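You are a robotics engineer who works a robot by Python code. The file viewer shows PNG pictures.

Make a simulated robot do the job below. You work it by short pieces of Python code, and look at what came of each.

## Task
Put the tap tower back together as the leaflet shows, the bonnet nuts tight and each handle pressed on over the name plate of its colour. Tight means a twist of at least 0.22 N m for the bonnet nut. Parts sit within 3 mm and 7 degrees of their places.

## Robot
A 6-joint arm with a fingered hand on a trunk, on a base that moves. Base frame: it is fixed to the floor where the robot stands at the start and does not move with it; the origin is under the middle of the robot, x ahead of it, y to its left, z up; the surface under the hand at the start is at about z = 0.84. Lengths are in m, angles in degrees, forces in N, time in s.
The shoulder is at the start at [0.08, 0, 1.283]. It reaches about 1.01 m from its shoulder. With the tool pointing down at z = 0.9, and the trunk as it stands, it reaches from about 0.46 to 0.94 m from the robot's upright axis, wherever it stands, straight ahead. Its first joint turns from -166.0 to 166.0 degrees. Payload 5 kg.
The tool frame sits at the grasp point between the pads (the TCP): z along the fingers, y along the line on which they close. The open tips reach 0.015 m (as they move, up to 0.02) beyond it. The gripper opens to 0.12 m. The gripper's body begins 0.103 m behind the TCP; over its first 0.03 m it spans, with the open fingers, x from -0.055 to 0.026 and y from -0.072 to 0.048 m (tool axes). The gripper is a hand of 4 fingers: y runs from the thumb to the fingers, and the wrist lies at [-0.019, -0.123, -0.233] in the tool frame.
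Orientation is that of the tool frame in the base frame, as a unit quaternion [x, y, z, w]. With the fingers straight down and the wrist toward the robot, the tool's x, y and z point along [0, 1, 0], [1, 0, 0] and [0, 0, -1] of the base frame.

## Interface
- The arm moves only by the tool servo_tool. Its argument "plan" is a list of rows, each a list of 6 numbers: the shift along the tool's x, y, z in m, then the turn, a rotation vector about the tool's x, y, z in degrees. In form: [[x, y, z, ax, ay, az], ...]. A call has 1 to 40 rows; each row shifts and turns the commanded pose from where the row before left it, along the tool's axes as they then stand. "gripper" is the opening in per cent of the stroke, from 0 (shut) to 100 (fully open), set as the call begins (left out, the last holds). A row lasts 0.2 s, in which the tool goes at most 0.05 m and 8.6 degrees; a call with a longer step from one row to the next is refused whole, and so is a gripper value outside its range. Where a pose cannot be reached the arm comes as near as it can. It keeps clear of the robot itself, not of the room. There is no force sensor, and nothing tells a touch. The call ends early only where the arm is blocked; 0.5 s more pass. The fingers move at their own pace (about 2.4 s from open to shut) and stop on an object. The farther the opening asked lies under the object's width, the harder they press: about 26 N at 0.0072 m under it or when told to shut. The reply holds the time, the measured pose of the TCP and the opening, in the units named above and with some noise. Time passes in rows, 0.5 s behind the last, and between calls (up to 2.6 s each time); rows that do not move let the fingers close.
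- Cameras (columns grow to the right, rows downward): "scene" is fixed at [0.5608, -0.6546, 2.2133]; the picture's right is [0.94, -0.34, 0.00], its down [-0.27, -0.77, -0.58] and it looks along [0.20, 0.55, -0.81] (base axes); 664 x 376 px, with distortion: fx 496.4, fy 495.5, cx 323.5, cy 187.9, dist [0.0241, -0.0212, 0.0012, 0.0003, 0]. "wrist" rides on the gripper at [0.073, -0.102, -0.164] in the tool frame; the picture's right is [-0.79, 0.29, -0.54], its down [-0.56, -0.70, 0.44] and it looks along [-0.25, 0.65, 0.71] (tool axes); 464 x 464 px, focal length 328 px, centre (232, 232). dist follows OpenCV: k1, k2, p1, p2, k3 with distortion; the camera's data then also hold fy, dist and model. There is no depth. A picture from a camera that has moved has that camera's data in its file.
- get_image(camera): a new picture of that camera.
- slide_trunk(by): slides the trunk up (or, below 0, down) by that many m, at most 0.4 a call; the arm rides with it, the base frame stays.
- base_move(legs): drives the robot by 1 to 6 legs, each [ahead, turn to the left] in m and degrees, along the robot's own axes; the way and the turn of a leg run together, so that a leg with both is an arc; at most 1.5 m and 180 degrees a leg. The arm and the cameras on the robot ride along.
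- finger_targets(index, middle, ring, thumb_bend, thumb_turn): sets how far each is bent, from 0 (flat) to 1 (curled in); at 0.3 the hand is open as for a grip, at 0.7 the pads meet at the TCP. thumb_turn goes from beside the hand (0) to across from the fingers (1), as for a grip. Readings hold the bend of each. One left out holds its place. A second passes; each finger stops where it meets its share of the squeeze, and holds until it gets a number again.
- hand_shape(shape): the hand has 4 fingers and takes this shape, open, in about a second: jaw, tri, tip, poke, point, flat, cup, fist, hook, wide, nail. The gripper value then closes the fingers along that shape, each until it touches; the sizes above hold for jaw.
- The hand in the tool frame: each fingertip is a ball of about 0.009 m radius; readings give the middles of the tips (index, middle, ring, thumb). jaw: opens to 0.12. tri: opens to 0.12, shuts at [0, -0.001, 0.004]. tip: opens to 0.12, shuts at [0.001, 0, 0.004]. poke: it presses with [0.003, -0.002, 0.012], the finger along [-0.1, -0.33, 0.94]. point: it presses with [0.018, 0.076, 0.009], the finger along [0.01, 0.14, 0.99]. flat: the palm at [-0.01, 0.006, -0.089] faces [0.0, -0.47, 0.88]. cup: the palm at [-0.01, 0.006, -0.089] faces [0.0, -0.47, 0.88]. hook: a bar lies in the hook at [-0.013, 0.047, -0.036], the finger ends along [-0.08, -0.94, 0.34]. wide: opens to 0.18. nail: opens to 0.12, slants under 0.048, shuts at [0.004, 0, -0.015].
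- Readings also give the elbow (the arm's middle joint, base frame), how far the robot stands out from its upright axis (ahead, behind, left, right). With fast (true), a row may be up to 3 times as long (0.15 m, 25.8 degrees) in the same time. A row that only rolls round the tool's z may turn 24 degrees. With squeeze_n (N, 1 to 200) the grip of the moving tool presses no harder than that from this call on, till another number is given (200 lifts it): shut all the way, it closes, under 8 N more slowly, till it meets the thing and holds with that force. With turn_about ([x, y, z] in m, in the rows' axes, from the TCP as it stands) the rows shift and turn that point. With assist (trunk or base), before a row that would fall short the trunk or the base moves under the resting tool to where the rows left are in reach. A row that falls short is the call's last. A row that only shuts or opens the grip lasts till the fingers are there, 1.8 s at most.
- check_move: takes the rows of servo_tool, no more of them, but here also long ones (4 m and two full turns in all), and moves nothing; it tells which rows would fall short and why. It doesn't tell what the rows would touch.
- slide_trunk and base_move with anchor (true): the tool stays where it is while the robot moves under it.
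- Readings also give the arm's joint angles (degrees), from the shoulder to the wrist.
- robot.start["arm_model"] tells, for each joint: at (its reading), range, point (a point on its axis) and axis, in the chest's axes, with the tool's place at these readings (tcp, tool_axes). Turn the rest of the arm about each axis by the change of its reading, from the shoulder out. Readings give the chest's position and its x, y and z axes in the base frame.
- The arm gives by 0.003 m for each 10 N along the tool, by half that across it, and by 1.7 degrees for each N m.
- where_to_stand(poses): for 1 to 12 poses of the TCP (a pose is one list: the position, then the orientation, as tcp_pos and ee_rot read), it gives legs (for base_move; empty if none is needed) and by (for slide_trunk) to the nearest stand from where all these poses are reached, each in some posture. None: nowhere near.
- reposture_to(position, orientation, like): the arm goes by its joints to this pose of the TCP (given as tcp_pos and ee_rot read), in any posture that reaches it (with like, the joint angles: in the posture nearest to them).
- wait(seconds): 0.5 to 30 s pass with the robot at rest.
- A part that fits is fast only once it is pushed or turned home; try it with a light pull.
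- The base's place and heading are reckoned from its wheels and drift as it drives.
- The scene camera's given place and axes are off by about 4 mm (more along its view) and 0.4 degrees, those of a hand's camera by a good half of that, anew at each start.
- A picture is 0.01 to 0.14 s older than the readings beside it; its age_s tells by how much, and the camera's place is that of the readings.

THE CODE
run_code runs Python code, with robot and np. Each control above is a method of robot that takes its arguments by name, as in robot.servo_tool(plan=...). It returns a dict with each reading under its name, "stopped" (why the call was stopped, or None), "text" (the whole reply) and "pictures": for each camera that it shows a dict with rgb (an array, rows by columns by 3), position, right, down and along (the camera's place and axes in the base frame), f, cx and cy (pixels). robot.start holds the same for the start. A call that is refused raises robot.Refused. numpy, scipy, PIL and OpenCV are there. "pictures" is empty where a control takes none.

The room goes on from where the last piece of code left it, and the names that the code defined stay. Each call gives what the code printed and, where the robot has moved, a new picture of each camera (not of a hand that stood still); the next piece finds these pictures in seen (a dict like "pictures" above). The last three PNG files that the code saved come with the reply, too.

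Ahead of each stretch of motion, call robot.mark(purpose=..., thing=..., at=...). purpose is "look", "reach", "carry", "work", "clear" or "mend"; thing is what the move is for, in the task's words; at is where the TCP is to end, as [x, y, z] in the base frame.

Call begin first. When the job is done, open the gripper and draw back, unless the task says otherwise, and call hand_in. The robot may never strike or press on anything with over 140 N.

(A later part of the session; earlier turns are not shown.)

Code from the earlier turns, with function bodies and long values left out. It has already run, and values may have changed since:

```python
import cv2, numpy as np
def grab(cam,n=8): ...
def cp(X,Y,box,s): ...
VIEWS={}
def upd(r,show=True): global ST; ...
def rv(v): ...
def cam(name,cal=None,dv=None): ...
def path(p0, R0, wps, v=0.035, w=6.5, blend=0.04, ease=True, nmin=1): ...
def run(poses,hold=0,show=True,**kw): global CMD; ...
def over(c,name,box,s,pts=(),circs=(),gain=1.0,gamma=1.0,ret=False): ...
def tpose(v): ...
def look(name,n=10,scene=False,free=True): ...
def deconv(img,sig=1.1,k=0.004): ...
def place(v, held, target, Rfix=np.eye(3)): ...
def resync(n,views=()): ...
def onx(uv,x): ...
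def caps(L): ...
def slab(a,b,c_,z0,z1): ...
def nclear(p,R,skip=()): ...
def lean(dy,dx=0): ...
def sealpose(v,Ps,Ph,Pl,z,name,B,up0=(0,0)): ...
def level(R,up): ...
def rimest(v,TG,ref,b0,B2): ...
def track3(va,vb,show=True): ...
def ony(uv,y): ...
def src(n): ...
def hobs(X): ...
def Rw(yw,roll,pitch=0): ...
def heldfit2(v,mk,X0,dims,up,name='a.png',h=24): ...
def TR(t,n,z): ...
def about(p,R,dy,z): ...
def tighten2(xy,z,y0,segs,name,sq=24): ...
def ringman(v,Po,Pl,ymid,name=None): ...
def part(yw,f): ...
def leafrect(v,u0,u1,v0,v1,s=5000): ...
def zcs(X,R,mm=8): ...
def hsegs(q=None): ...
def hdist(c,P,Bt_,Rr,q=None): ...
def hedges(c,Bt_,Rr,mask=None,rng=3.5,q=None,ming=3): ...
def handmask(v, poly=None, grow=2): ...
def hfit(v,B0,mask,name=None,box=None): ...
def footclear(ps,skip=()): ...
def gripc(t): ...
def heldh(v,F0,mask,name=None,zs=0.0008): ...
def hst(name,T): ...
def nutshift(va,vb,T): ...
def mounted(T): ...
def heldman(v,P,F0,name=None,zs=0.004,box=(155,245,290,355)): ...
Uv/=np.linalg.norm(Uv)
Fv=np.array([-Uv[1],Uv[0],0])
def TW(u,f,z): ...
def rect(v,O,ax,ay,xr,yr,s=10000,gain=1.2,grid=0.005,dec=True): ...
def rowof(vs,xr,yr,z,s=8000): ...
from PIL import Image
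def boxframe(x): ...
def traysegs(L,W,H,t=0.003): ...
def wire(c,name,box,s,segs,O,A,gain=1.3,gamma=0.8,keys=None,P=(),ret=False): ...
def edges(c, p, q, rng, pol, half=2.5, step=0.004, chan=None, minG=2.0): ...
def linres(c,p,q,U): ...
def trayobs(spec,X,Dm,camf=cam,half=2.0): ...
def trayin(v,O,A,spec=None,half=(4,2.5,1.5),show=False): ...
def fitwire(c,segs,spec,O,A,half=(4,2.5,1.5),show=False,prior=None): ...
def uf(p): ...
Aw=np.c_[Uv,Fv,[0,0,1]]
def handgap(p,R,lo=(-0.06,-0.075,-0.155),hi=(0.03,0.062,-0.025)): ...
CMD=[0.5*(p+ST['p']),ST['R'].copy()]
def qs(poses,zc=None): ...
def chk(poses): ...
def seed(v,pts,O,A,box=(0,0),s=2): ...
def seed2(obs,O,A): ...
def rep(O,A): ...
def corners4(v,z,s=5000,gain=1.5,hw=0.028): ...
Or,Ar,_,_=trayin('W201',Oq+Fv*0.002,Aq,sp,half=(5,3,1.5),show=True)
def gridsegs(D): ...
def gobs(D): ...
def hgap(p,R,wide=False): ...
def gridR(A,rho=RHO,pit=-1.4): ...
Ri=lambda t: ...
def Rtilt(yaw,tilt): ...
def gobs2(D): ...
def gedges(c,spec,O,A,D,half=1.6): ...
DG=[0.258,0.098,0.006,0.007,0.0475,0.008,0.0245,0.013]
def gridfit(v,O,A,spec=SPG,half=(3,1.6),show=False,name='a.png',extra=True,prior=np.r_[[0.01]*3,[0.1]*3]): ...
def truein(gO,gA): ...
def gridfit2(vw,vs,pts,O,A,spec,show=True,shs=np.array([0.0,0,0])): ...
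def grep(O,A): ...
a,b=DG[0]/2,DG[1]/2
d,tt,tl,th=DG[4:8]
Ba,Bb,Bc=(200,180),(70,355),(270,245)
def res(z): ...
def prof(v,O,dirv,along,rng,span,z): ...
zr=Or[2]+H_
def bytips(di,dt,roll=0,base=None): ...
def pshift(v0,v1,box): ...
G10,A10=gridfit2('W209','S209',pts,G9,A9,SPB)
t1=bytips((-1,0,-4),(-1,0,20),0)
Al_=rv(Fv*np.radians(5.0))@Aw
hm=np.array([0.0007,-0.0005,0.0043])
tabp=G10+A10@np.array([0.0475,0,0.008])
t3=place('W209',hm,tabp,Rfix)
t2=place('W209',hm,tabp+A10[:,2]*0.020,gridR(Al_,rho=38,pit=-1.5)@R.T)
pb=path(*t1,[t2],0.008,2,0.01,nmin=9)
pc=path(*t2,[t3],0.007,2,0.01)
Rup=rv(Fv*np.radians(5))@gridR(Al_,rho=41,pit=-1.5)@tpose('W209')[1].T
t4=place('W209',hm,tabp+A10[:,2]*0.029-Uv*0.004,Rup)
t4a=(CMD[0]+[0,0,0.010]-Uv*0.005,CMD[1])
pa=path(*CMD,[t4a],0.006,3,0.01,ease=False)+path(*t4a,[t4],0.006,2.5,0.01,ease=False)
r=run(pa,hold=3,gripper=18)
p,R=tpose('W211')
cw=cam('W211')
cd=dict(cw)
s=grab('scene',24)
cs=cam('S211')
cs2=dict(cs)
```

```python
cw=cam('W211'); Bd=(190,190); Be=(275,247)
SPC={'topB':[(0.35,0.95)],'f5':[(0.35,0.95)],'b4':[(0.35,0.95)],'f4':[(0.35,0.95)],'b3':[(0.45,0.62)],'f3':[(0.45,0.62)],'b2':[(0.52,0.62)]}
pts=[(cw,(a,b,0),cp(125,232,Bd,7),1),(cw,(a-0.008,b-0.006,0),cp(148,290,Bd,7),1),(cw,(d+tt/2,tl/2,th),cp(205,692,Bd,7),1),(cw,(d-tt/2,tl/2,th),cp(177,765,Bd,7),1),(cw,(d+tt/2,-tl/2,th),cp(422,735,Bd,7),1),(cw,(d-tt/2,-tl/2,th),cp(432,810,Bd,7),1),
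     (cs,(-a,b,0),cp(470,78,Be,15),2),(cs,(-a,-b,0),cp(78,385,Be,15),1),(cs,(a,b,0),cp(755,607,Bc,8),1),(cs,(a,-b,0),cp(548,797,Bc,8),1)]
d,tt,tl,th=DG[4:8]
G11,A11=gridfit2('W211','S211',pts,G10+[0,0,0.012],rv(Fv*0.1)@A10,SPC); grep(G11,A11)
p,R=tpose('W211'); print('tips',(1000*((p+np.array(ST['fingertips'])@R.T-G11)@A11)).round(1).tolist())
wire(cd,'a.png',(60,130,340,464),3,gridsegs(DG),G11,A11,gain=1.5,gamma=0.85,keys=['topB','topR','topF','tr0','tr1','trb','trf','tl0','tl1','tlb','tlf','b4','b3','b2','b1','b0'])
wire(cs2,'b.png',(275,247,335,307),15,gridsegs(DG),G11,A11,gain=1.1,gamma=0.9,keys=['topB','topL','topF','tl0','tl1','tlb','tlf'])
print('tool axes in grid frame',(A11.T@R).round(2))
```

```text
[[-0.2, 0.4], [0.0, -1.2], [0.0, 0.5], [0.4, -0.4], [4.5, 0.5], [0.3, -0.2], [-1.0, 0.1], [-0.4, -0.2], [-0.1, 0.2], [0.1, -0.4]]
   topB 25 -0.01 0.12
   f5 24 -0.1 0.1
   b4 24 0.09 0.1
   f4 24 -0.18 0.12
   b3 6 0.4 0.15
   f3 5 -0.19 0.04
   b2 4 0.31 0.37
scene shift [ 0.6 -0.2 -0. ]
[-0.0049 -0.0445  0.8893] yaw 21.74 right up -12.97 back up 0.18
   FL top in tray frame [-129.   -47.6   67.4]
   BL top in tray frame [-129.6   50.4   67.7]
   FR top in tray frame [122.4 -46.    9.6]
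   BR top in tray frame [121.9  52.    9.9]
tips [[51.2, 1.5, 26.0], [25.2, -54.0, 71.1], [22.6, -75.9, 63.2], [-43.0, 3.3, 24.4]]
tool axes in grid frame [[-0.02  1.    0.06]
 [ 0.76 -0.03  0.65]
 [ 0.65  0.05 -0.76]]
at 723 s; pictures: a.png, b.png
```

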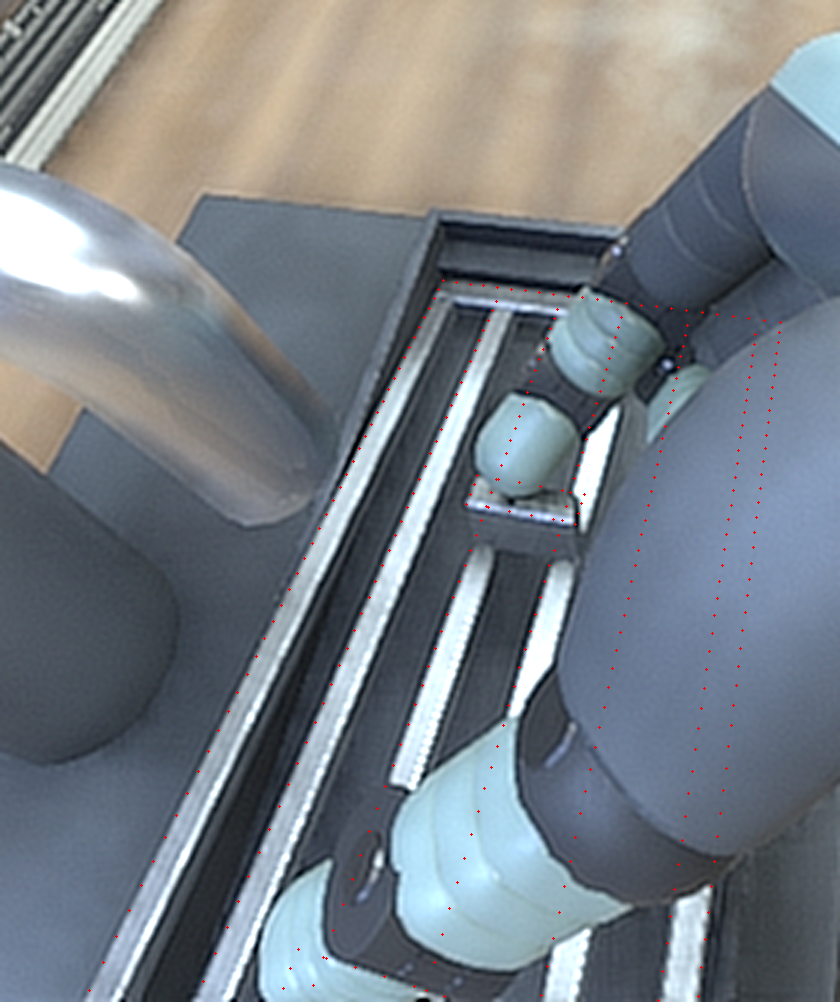

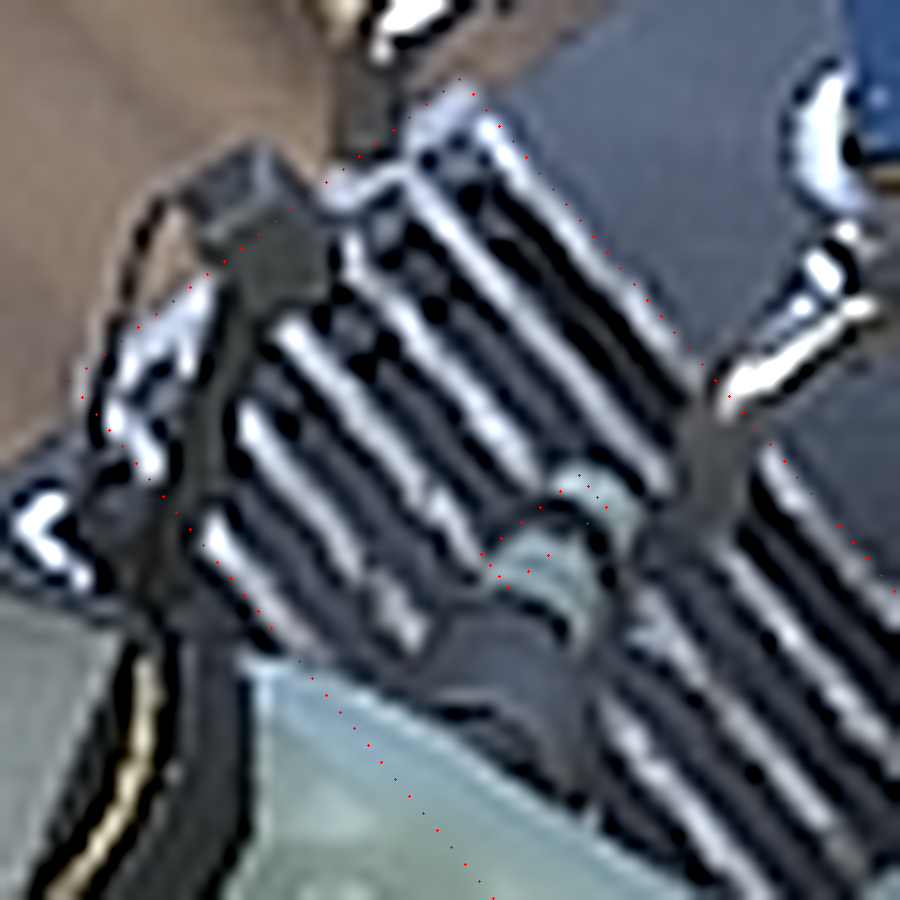

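```python
piv=G11+A11@np.array([0.129,0,-0.004])
c0=[CMD[0].copy(),CMD[1].copy()]
def about(c,P,axis,deg):
    Rr=rv(axis*np.radians(deg)); return (P+Rr@(c[0]-P),Rr@c[1])
print('check',np.degrees(np.arcsin((rv(Fv*np.radians(-7.2))@A11)[2,0])))
poses=[about(c0,piv,Fv,-x) for x in(0.8,2.2,3.8,5.3,6.5,7.2)]
print([hgap(p_,R_,True) for p_,R_ in poses[-1:]],uf(poses[-1][0]))
robot.mark(purpose='mend',thing='grid',at=poses[-1][0].tolist())
r=run(poses)
print(r['fingertips'],r['bend'])
r=upd(robot.finger_targets(thumb_bend=0.14)); print(r['fingertips'],r['bend'],(1000*(ST['p']-CMD[0])).round(1))
w=look('212',scene=False,free=False); s=grab('scene',16); s['st']=ST; VIEWS['S212']=s
p,R=tpose('W212'); print('tips',(1000*((p+np.array(ST['fingertips'])@R.T-G10)@A10)).round(1).tolist())
cw=cam('W212'); cd=dict(cw); cd['rgb']=deconv(cw['rgb'].astype(np.float32))
wire(cd,'a.png',(60,130,340,464),3,gridsegs(DG),G10,A10,gain=1.5,gamma=0.85,keys=['topB','topR','topF','tr0','tr1','trb','trf','tl0','tl1','b4','b3','b2','b1','b0'])
wire(cam('S212'),'c.png',(270,245,380,360),8,gridsegs(DG),G10,A10,gain=1.2,gamma=0.9,keys=['topB','topR','topF','topL'])
```

```text
check -5.765174727049839
[('body', 0.023)] [ 0.0321 -0.0466  0.9008]
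t 724.0 stop None tcp [ 0.7417 -0.1472  0.8983] yaw -69.6 z [ 0.6027  0.264  -0.753 ] w 0.0713 q [77.8, 5.8, 0.0, 76.3, 16.8, -33.0, 36.0] zc 1.5533
  rows 6 meas-cmd mm [-0.1  6.  -2.5] deg [1.3  0.09 0.24] tips [0.0009, 0.0196, 0.0021] [0.0035, -0.075, 0.0001]
[[0.0009, 0.0196, 0.0021], [-0.0108, -0.0029, -0.0686], [-0.0325, -0.0054, -0.077], [0.0035, -0.075, 0.0001]] [0.64, 1.0, 1.0, 0.34, 0.98]
t 725.2 stop None tcp [ 0.7435 -0.155   0.8999] yaw -69.8 z [ 0.6105  0.2497 -0.7516] w 0.0883 q [78.0, 6.0, 0.0, 76.1, 16.9, -32.0, 35.4] zc 1.5529
[[0.0026, 0.0191, 0.0028], [-0.0108, -0.0029, -0.0686], [-0.0325, -0.0054, -0.077], [-0.0022, -0.0843, -0.0025]] [0.64, 1.0, 1.0, 0.19, 0.99] [ 1.7 -1.8 -0.9]
  look 212 fused-cmd [ 1.2 -1.1 -1.6] cam-tcp [-0.9  1.4 -1.3]
tips [[57.5, 1.2, 28.9], [31.2, -56.0, 71.2], [28.7, -77.7, 62.7], [-45.9, -3.4, 22.7]]
at 725 s; pictures: scene, wrist, a.png, c.png
```

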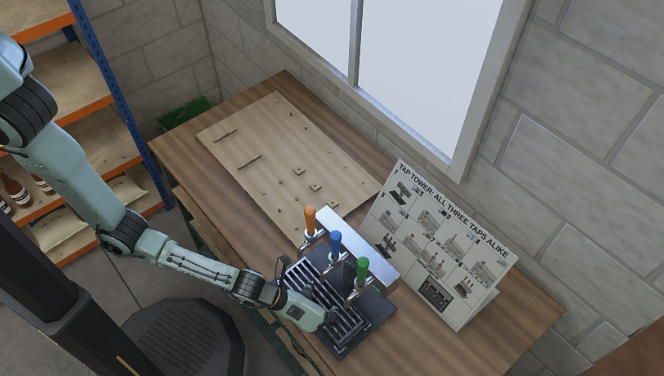

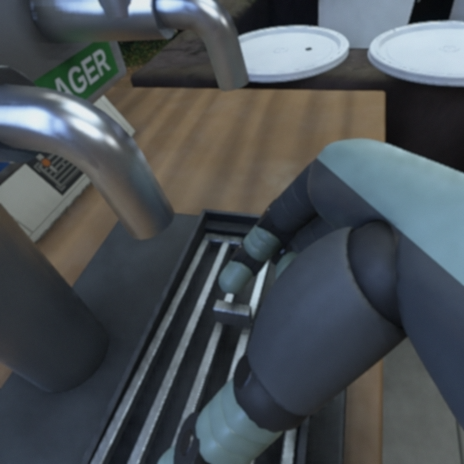

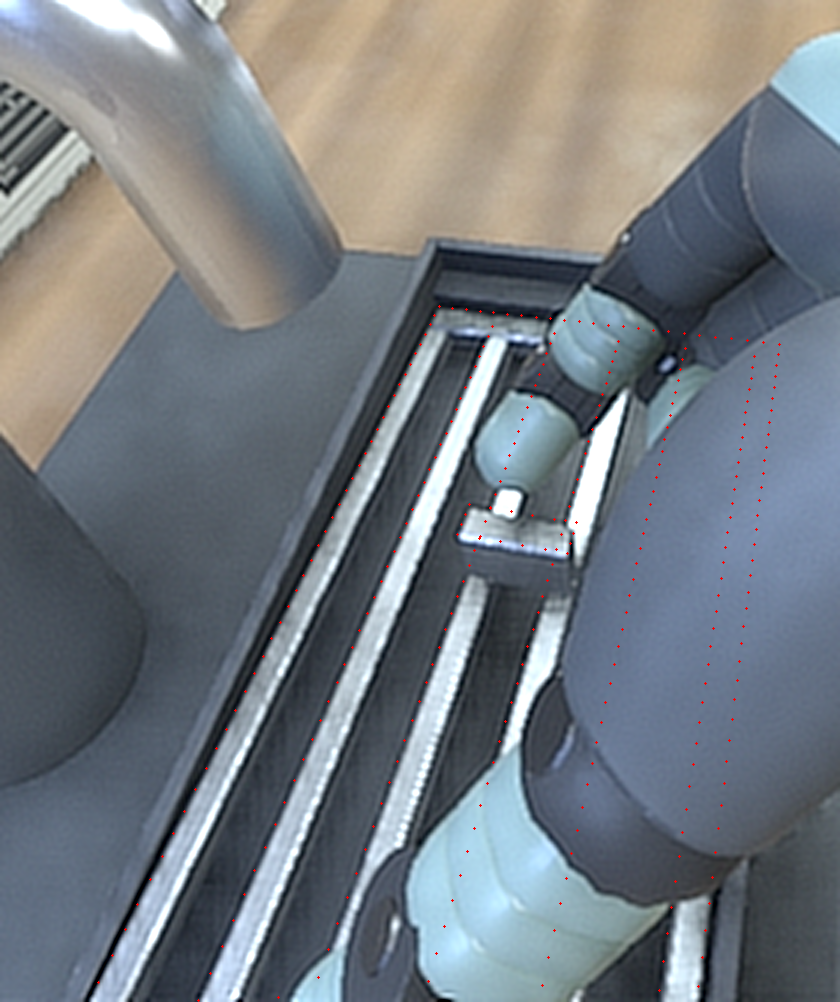

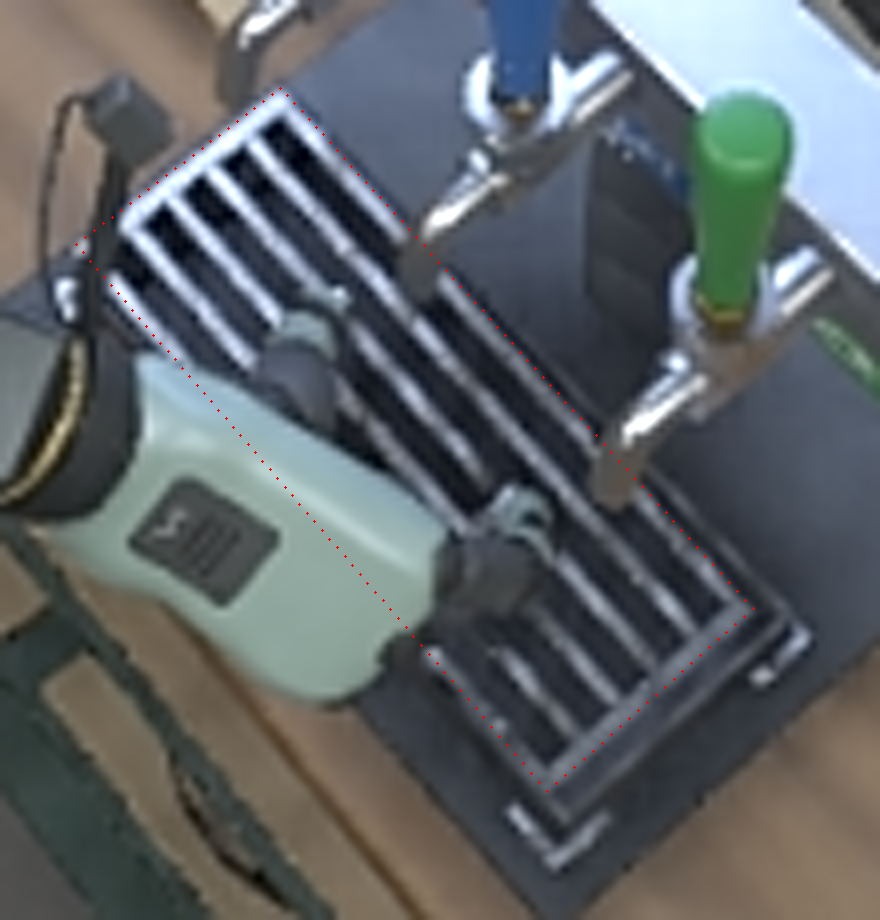

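```python
p,R=tpose('W212'); it=p+R@np.array(ST['fingertips'][0]); c0=[CMD[0].copy(),CMD[1].copy()]
poses=[]
for k,(dg,dz,du) in enumerate([(1.5,2,-1.5),(4,4.5,-2),(6.5,6.5,-2),(8,7.5,-1)]):
    q=about(c0,it,Fv,dg); poses.append((q[0]+[0,0,dz/1000]+Uv*du/1000,q[1]))
print([hgap(p_,R_,True) for p_,R_ in poses],uf(poses[-1][0]))
robot.mark(purpose='mend',thing='grid',at=poses[-1][0].tolist())
r=run(poses)
print(r['fingertips'],r['bend'])
w=look('213',scene=False,free=False); s=grab('scene',16); s['st']=ST; VIEWS['S213']=s
p,R=tpose('W213'); print('tips',(1000*((p+np.array(ST['fingertips'])@R.T-G10)@A10)).round(1).tolist())
cw=cam('W213'); cd=dict(cw); cd['rgb']=deconv(cw['rgb'].astype(np.float32))
wire(cd,'a.png',(60,130,340,464),3,gridsegs(DG),G10,A10,gain=1.5,gamma=0.85,keys=['topB','topR','topF','tr0','tr1','trb','trf','tl0','tl1','b4','b3','b2','b1','b0'])
wire(cam('S213'),'c.png',(270,245,380,360),8,gridsegs(DG),G10,A10,gain=1.2,gamma=0.9,keys=['topB','topR','topF','topL'])
```

```text
[('body', 0.022), ('body', 0.02), ('body', 0.02), ('fing', 0.019)] [ 0.0316 -0.0466  0.9112]
t 726.4 stop None tcp [ 0.7422 -0.154   0.9097] yaw -69.5 z [ 0.5713  0.3491 -0.7428] w 0.088 q [79.7, 8.4, 0.0, 77.4, 19.2, -43.0, 37.1] zc 1.5529
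  rows 4 meas-cmd mm [ 0.5 -1.2 -1.5] deg [ 0.27 -0.51  0.32] tips [0.0026, 0.0191, 0.0028] [-0.0042, -0.0831, -0.0022]
[[0.0026, 0.0191, 0.0028], [-0.0108, -0.0029, -0.0686], [-0.0325, -0.0054, -0.077], [-0.0042, -0.0831, -0.0022]] [0.64, 1.0, 1.0, 0.21, 0.99]
  look 213 fused-cmd [ 1.1 -1.6 -2. ] cam-tcp [ 1.2 -0.8 -1.1]
tips [[56.4, 1.0, 36.1], [36.6, -56.5, 81.6], [33.2, -78.1, 73.5], [-45.7, -5.6, 42.6]]
at 726 s; pictures: scene, wrist, a.png, c.png
```

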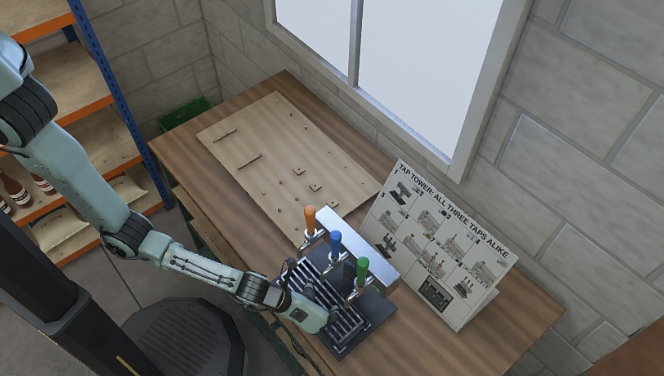

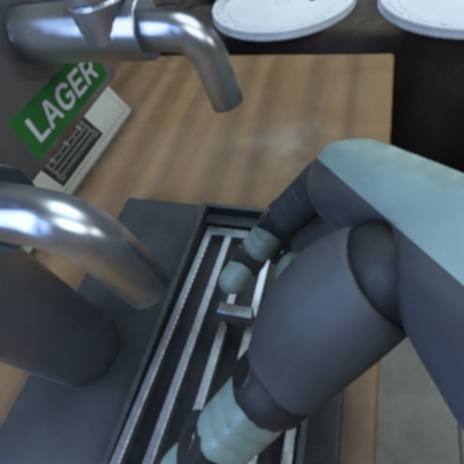

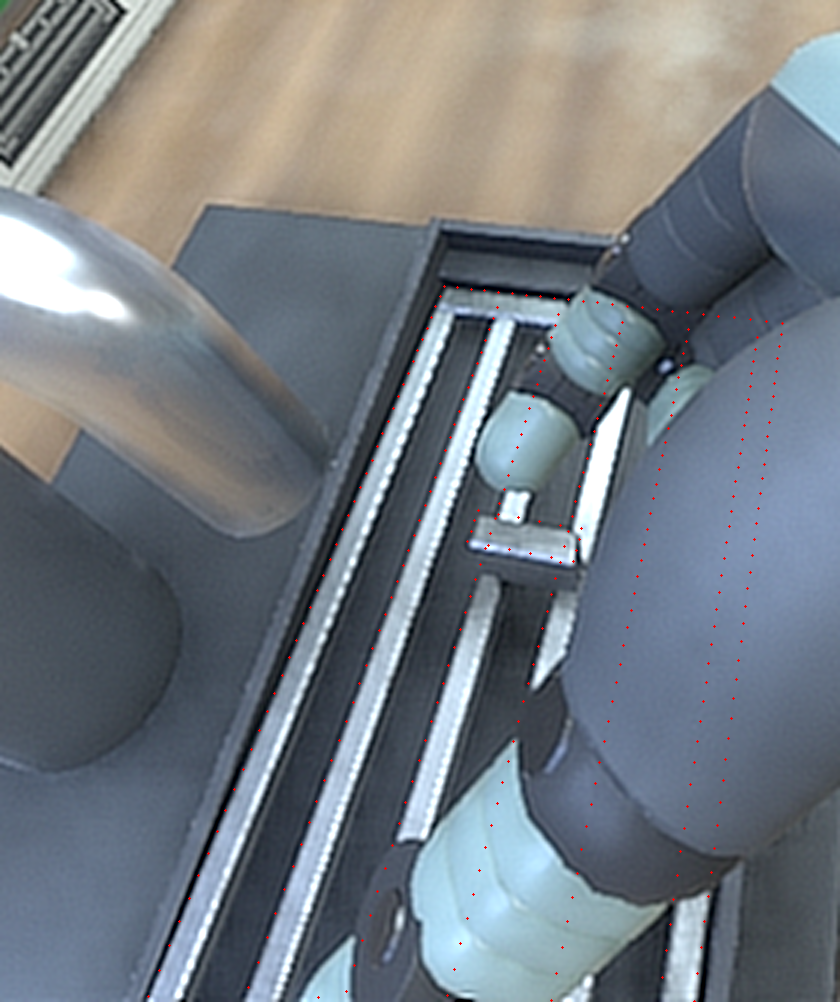

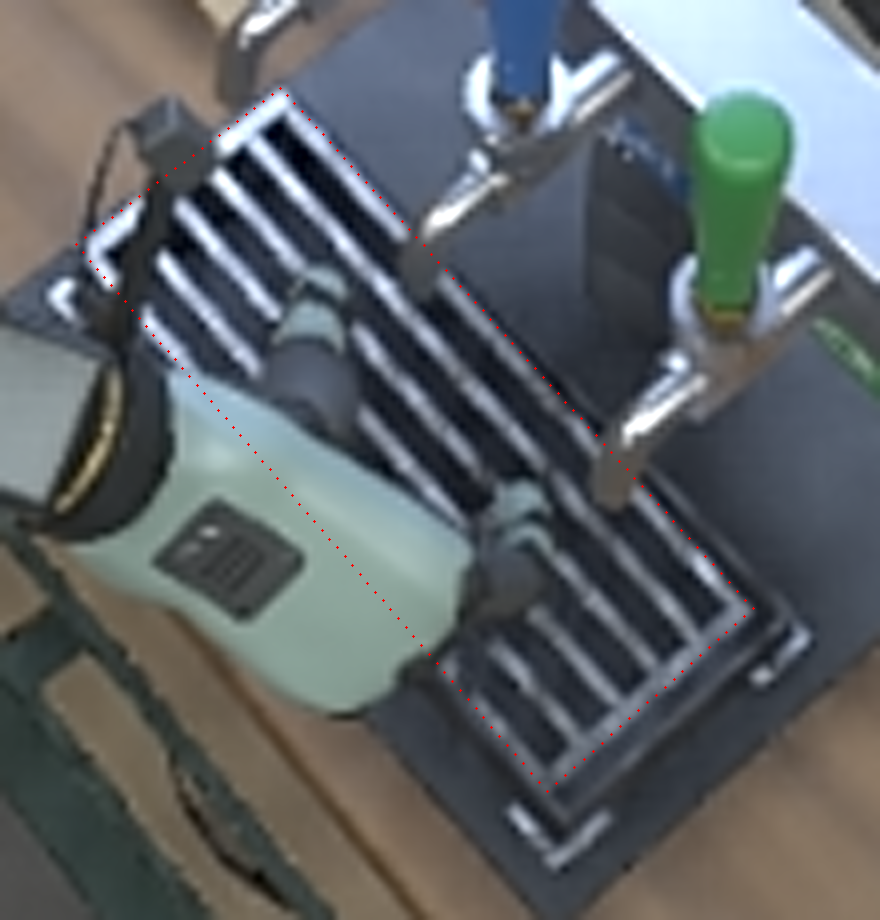

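```python
p,R=tpose('W213')
t2=place('W213',hm,tabp+A10[:,2]*0.021,gridR(Al_,rho=38,pit=-1.5)@R.T)
poses=[(CMD[0].copy(),CMD[1].copy())]*3+path(*CMD,[t2],0.004,1.6,0.01,nmin=7)
print(len(poses),min(hgap(p_,R_)[1] for p_,R_ in poses))
robot.mark(purpose='reach',thing='grid',at=t2[0].tolist())
r=run(poses,gripper=22)
print(r['fingertips'],r['bend'])
w=look('214',scene=False,free=False); s=grab('scene',8); s['st']=ST; VIEWS['S214']=s
p,R=tpose('W214'); print('tips',(1000*((p+np.array(ST['fingertips'])@R.T-G10)@A10)).round(1).tolist())
cw=cam('W214'); cd=dict(cw); cd['rgb']=deconv(cw['rgb'].astype(np.float32))
wire(cd,'a.png',(60,130,340,464),3,gridsegs(DG),G10,A10,gain=1.5,gamma=0.85,keys=['topB','topR','topF','tr0','tr1','trb','trf','tl0','tl1','b4','b3','b2','b1','b0'])
```

```text
10 0.017
t 730.1 stop None tcp [ 0.7468 -0.1627  0.9037] yaw -69.6 z [ 0.552   0.2669 -0.79  ] w 0.0271 q [78.0, 8.3, 0.0, 76.1, 12.9, -38.0, 38.1] zc 1.5529
  rows 10 meas-cmd mm [ 2.3 -0.4 -0.6] deg [0.51 0.01 0.27] tips [0.001, 0.0224, 0.0047] [0.0, -0.0228, 0.0035]
[[0.001, 0.0224, 0.0047], [-0.0116, -0.0039, -0.0565], [-0.0331, -0.0085, -0.0658], [0.0, -0.0228, 0.0035]] [0.61, 0.93, 0.95, 0.61, 1.0]
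  look 214 fused-cmd [ 2.1 -0.5 -1.3] cam-tcp [-0.3 -0.2 -1.4]
tips [[69.7, 1.3, 30.1], [41.3, -46.2, 69.3], [36.4, -68.7, 63.1], [24.5, 0.8, 29.3]]
at 730 s; pictures: scene, wrist, a.png
```

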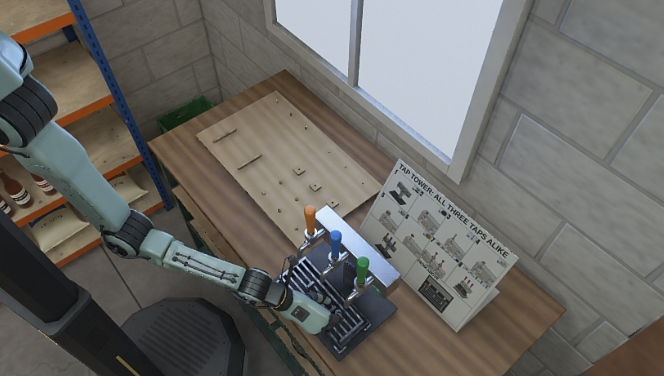

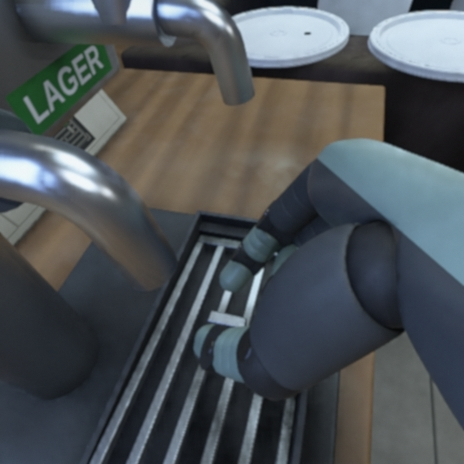

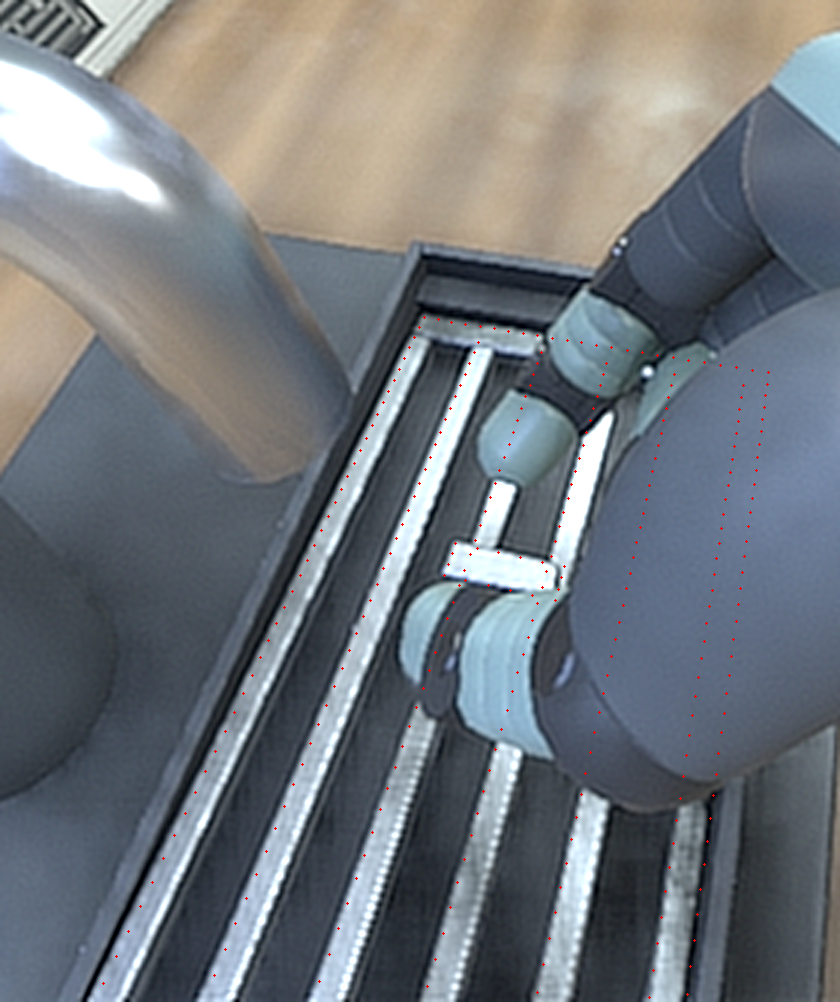

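```python
p,R=tpose('W214')
t3=place('W214',hm,tabp+A10[:,2]*0.0005-A10[:,1]*0.001,gridR(Al_,rho=35,pit=-1.5)@R.T)
poses=path(*CMD,[t3],0.007,1.6,0.01)
robot.mark(purpose='reach',thing='grid',at=t3[0].tolist())
r=run(poses)
print(r['fingertips'],r['bend'])
w=look('215',scene=False,free=False); s=grab('scene',8); s['st']=ST; VIEWS['S215']=s
p,R=tpose('W215'); print('tips',(1000*((p+np.array(ST['fingertips'])@R.T-G10)@A10)).round(1).tolist())
cw=cam('W215'); cd=dict(cw); cd['rgb']=deconv(cw['rgb'].astype(np.float32))
wire(cd,'a.png',(60,130,340,464),3,gridsegs(DG),G10,A10,gain=1.5,gamma=0.85,keys=['topB','topR','topF','tr0','tr1','trb','trf','tl0','tl1','b4','b3','b2','b1','b0'])
```

```text
t 731.5 stop None tcp [ 0.7437 -0.1638  0.8826] yaw -69.3 z [ 0.5223  0.2454 -0.8167] w 0.0271 q [77.4, 9.0, 0.0, 72.7, 10.4, -35.7, 37.9] zc 1.5529
  rows 6 meas-cmd mm [ 2.  -1.8 -0.8] deg [-0.01 -0.42  0.3 ] tips [0.001, 0.0224, 0.0047] [0.0, -0.0228, 0.0035]
[[0.001, 0.0224, 0.0047], [-0.0116, -0.0039, -0.0565], [-0.0331, -0.0085, -0.0658], [0.0, -0.0228, 0.0035]] [0.61, 0.93, 0.95, 0.61, 1.0]
  look 215 fused-cmd [ 1.3 -1.8 -0.7] cam-tcp [-1.3  0.1  0.2]
tips [[71.3, -2.1, 10.0], [42.4, -47.9, 50.9], [37.6, -70.7, 45.6], [26.1, -2.9, 8.5]]
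at 731 s; pictures: scene, wrist, a.png
```

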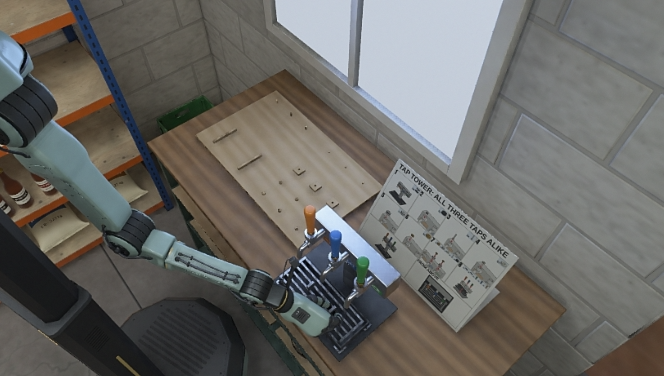

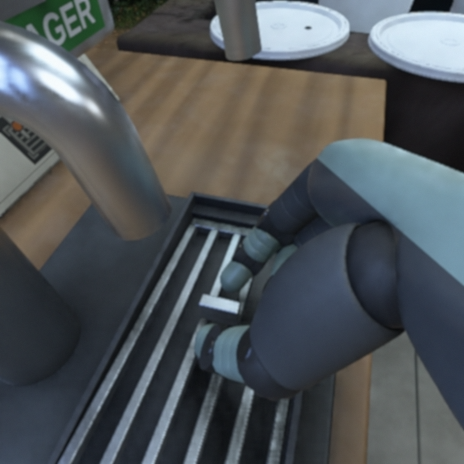

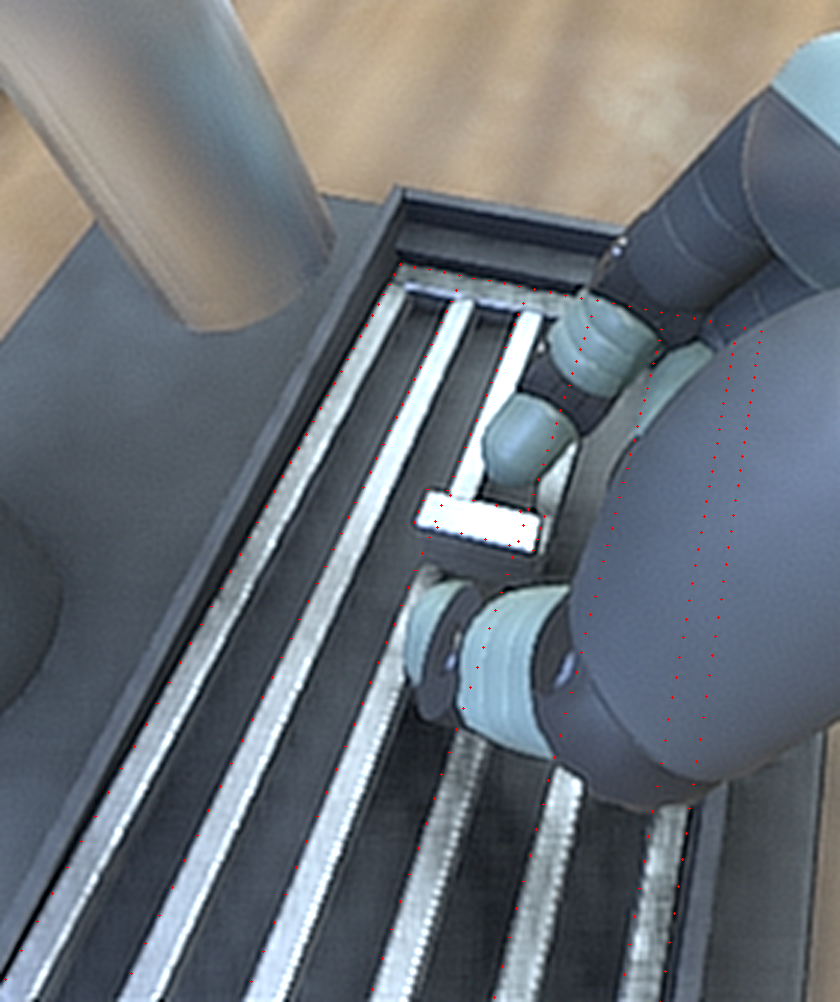

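```python
r=run([],hold=1,gripper=0,squeeze_n=22)
print(r['fingertips'],r['bend'])
w=look('216',scene=False,free=False); s=grab('scene',8); s['st']=ST; VIEWS['S216']=s
p,R=tpose('W216'); print('tips',(1000*((p+np.array(ST['fingertips'])@R.T-G10)@A10)).round(1).tolist())
cw=cam('W216'); cd=dict(cw); cd['rgb']=deconv(cw['rgb'].astype(np.float32))
wire(cd,'a.png',(60,130,340,464),3,gridsegs(DG),G10,A10,gain=1.5,gamma=0.85,keys=['topB','topR','topF','tr0','tr1','trb','trf','tl0','tl1','b4','b3','b2','b1','b0'])
i1=rect('W216',np.r_[Or[:2],zr],Uv,Fv,(0.06,0.15),(0.02,0.065),s=10000,gain=2.0)
i2=rect('W216',np.r_[Or[:2],zr],Uv,Fv,(-0.04,0.05),(-0.07,-0.025),s=10000,gain=2.0)
wv=min(i1.shape[1],i2.shape[1]); Image.fromarray(np.vstack([i1[:,:wv],i2[:,:wv]])).save('c.png')
```

```text
t 733.4 stop None tcp [ 0.7438 -0.1621  0.8825] yaw -69.4 z [ 0.5226  0.2449 -0.8166] w 0.0041 q [77.3, 8.9, 0.0, 72.7, 10.1, -35.7, 38.3] zc 1.5529
  rows 1 meas-cmd mm [ 2.1 -0.1 -0.9] deg [ 0.02 -0.41  0.19] tips [0.003, 0.0087, 0.0047] [-0.0002, -0.0118, 0.0029]
[[0.003, 0.0087, 0.0047], [-0.0128, -0.0031, -0.0619], [-0.0332, -0.008, -0.071], [-0.0002, -0.0118, 0.0029]] [0.69, 0.97, 0.98, 0.67, 1.0]
  look 216 fused-cmd [ 1.9 -0.7 -1.3] cam-tcp [-0.4 -1.2 -0.8]
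tips [[56.8, 0.6, 9.9], [42.3, -51.1, 53.9], [37.2, -72.9, 49.1], [36.3, -2.7, 8.7]]
at 733 s; pictures: scene, wrist, a.png, c.png
```

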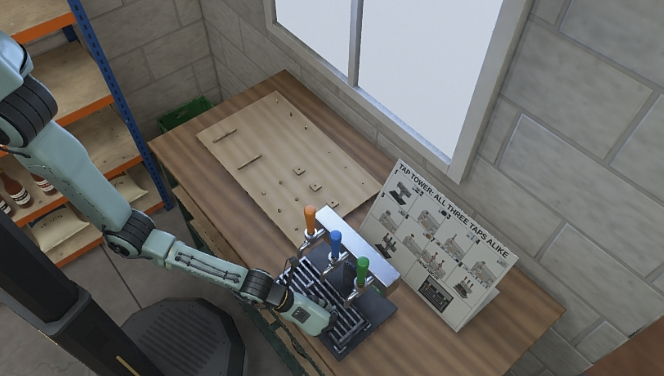

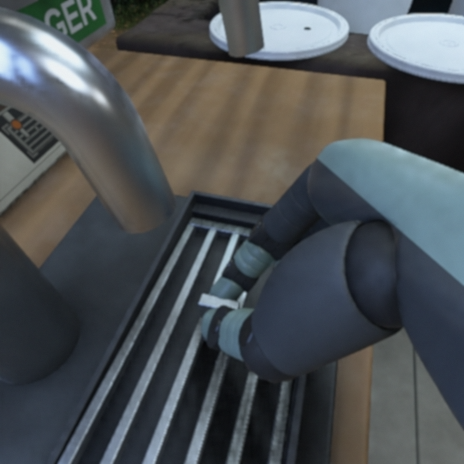

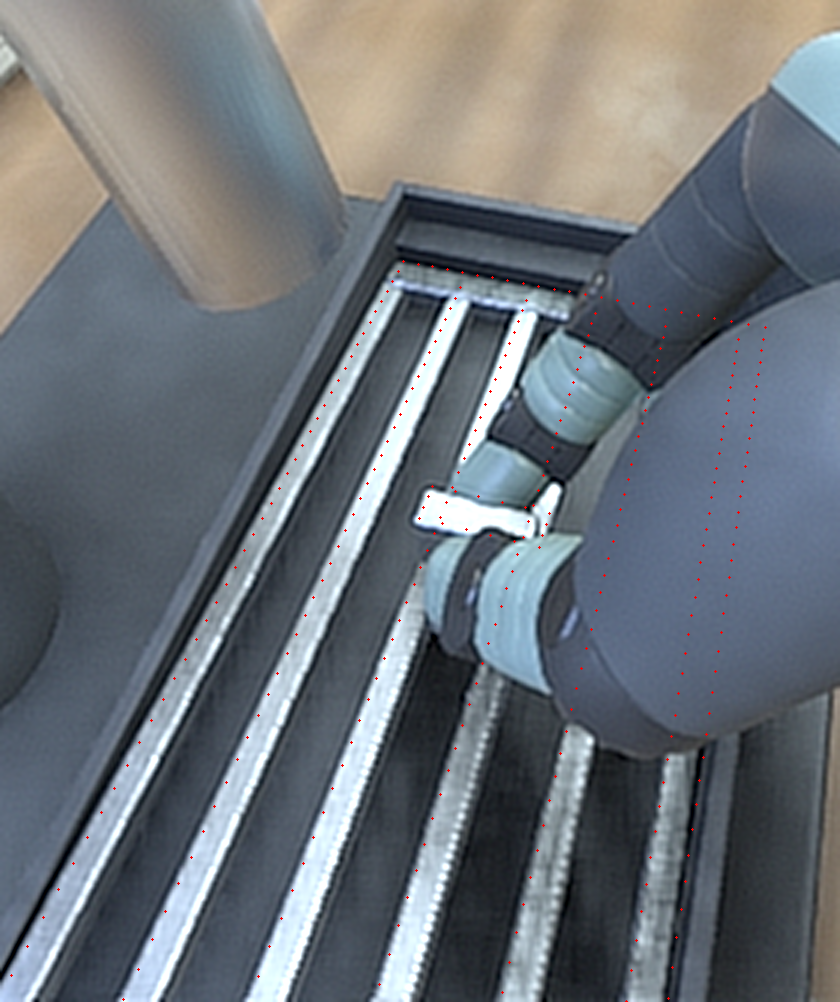

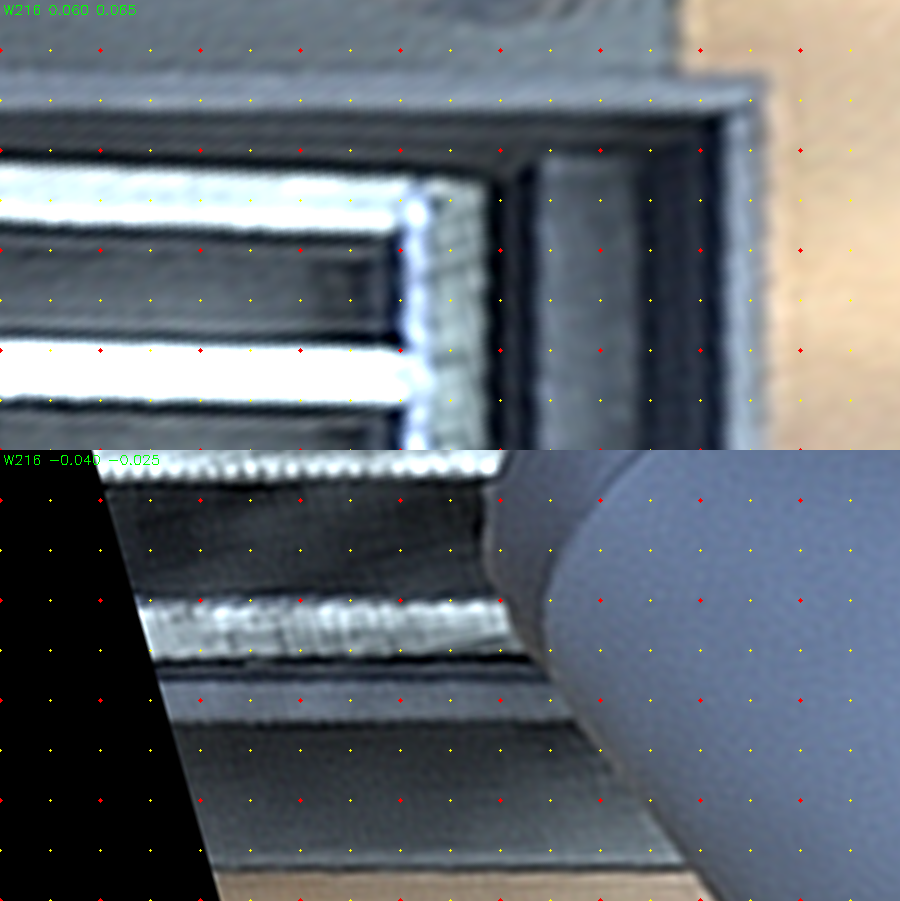

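```python
piv=np.r_[(Or+Uv*(-0.128))[:2],zr]
c0=[CMD[0].copy(),CMD[1].copy()]
poses=[]
for dg,du in[(0.2,-1.0),(1.0,-1.6),(2.0,-1.8),(3.0,-1.8),(3.9,-1.6)]:
    q=about(c0,piv,Fv,-dg); poses.append((q[0]+Uv*du/1000,q[1]))
print((1000*Aw.T@(poses[-1][0]-c0[0])).round(1),hgap(*poses[-1]))
robot.mark(purpose='carry',thing='grid',at=(poses[-1][0]+Uv*0.009-[0,0,0.005]).tolist())
r=run(poses)
print(r['fingertips'],r['bend'])
w=look('217',scene=False,free=False); s=grab('scene',16); s['st']=ST; VIEWS['S217']=s
Rr=rv(-Fv*np.radians(3.9)); Gp_=piv+Rr@(G10-piv)-Uv*0.0016; Ap_=Rr@A10
cw=cam('W217'); cd=dict(cw); cd['rgb']=deconv(cw['rgb'].astype(np.float32))
wire(cd,'a.png',(60,130,340,464),3,gridsegs(DG),Gp_,Ap_,gain=1.5,gamma=0.85,keys=['topB','topR','topF','tr0','tr1','trb','trf','b4','b3','b2','b1','b0'])
wire(cam('S217'),'b.png',(270,245,380,360),8,gridsegs(DG),Gp_,Ap_,gain=1.2,gamma=0.9,keys=['topB','topR','topF','topL'])
i1=rect('W217',np.r_[Or[:2],zr],Uv,Fv,(0.06,0.15),(0.02,0.065),s=10000,gain=2.0)
i2=rect('W217',np.r_[Or[:2],zr],Uv,Fv,(-0.04,0.05),(-0.07,-0.025),s=10000,gain=2.0)
wv=min(i1.shape[1],i2.shape[1]); Image.fromarray(np.vstack([i1[:,:wv],i2[:,:wv]])).save('c.png'); grep(Gp_,Ap_)
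```

```text
[-2.4  0.  11.5] ('body', 0.022)
t 734.8 stop None tcp [ 0.7419 -0.16    0.8937] yaw -69.7 z [ 0.5404  0.1962 -0.8182] w 0.0031 q [76.2, 6.9, 0.0, 76.0, 6.6, -33.8, 40.6] zc 1.5529
  rows 5 meas-cmd mm [ 1.1 -0.3 -1.2] deg [ 0.4  -0.15 -0.03] tips [0.003, 0.0087, 0.0047] [-0.0002, -0.0118, 0.0029]
[[0.003, 0.0087, 0.0047], [-0.0119, -0.0015, -0.0692], [-0.0338, -0.0052, -0.078], [-0.0002, -0.0118, 0.0029]] [0.69, 1.0, 1.0, 0.68, 1.0]
  look 217 fused-cmd [ 1.2 -0.2 -1.1] cam-tcp [0.2 0.2 0.2]
[-0.0091 -0.0443  0.8835] yaw 21.60 right up -1.71 back up -0.89
   FL top in tray frame [-136.6  -47.    37.4]
   BL top in tray frame [-136.9   51.    35.9]
   FR top in tray frame [121.3 -46.2  29.7]
   BR top in tray frame [121.   51.8  28.2]
at 735 s; pictures: scene, wrist, a.png, b.png, c.png
```

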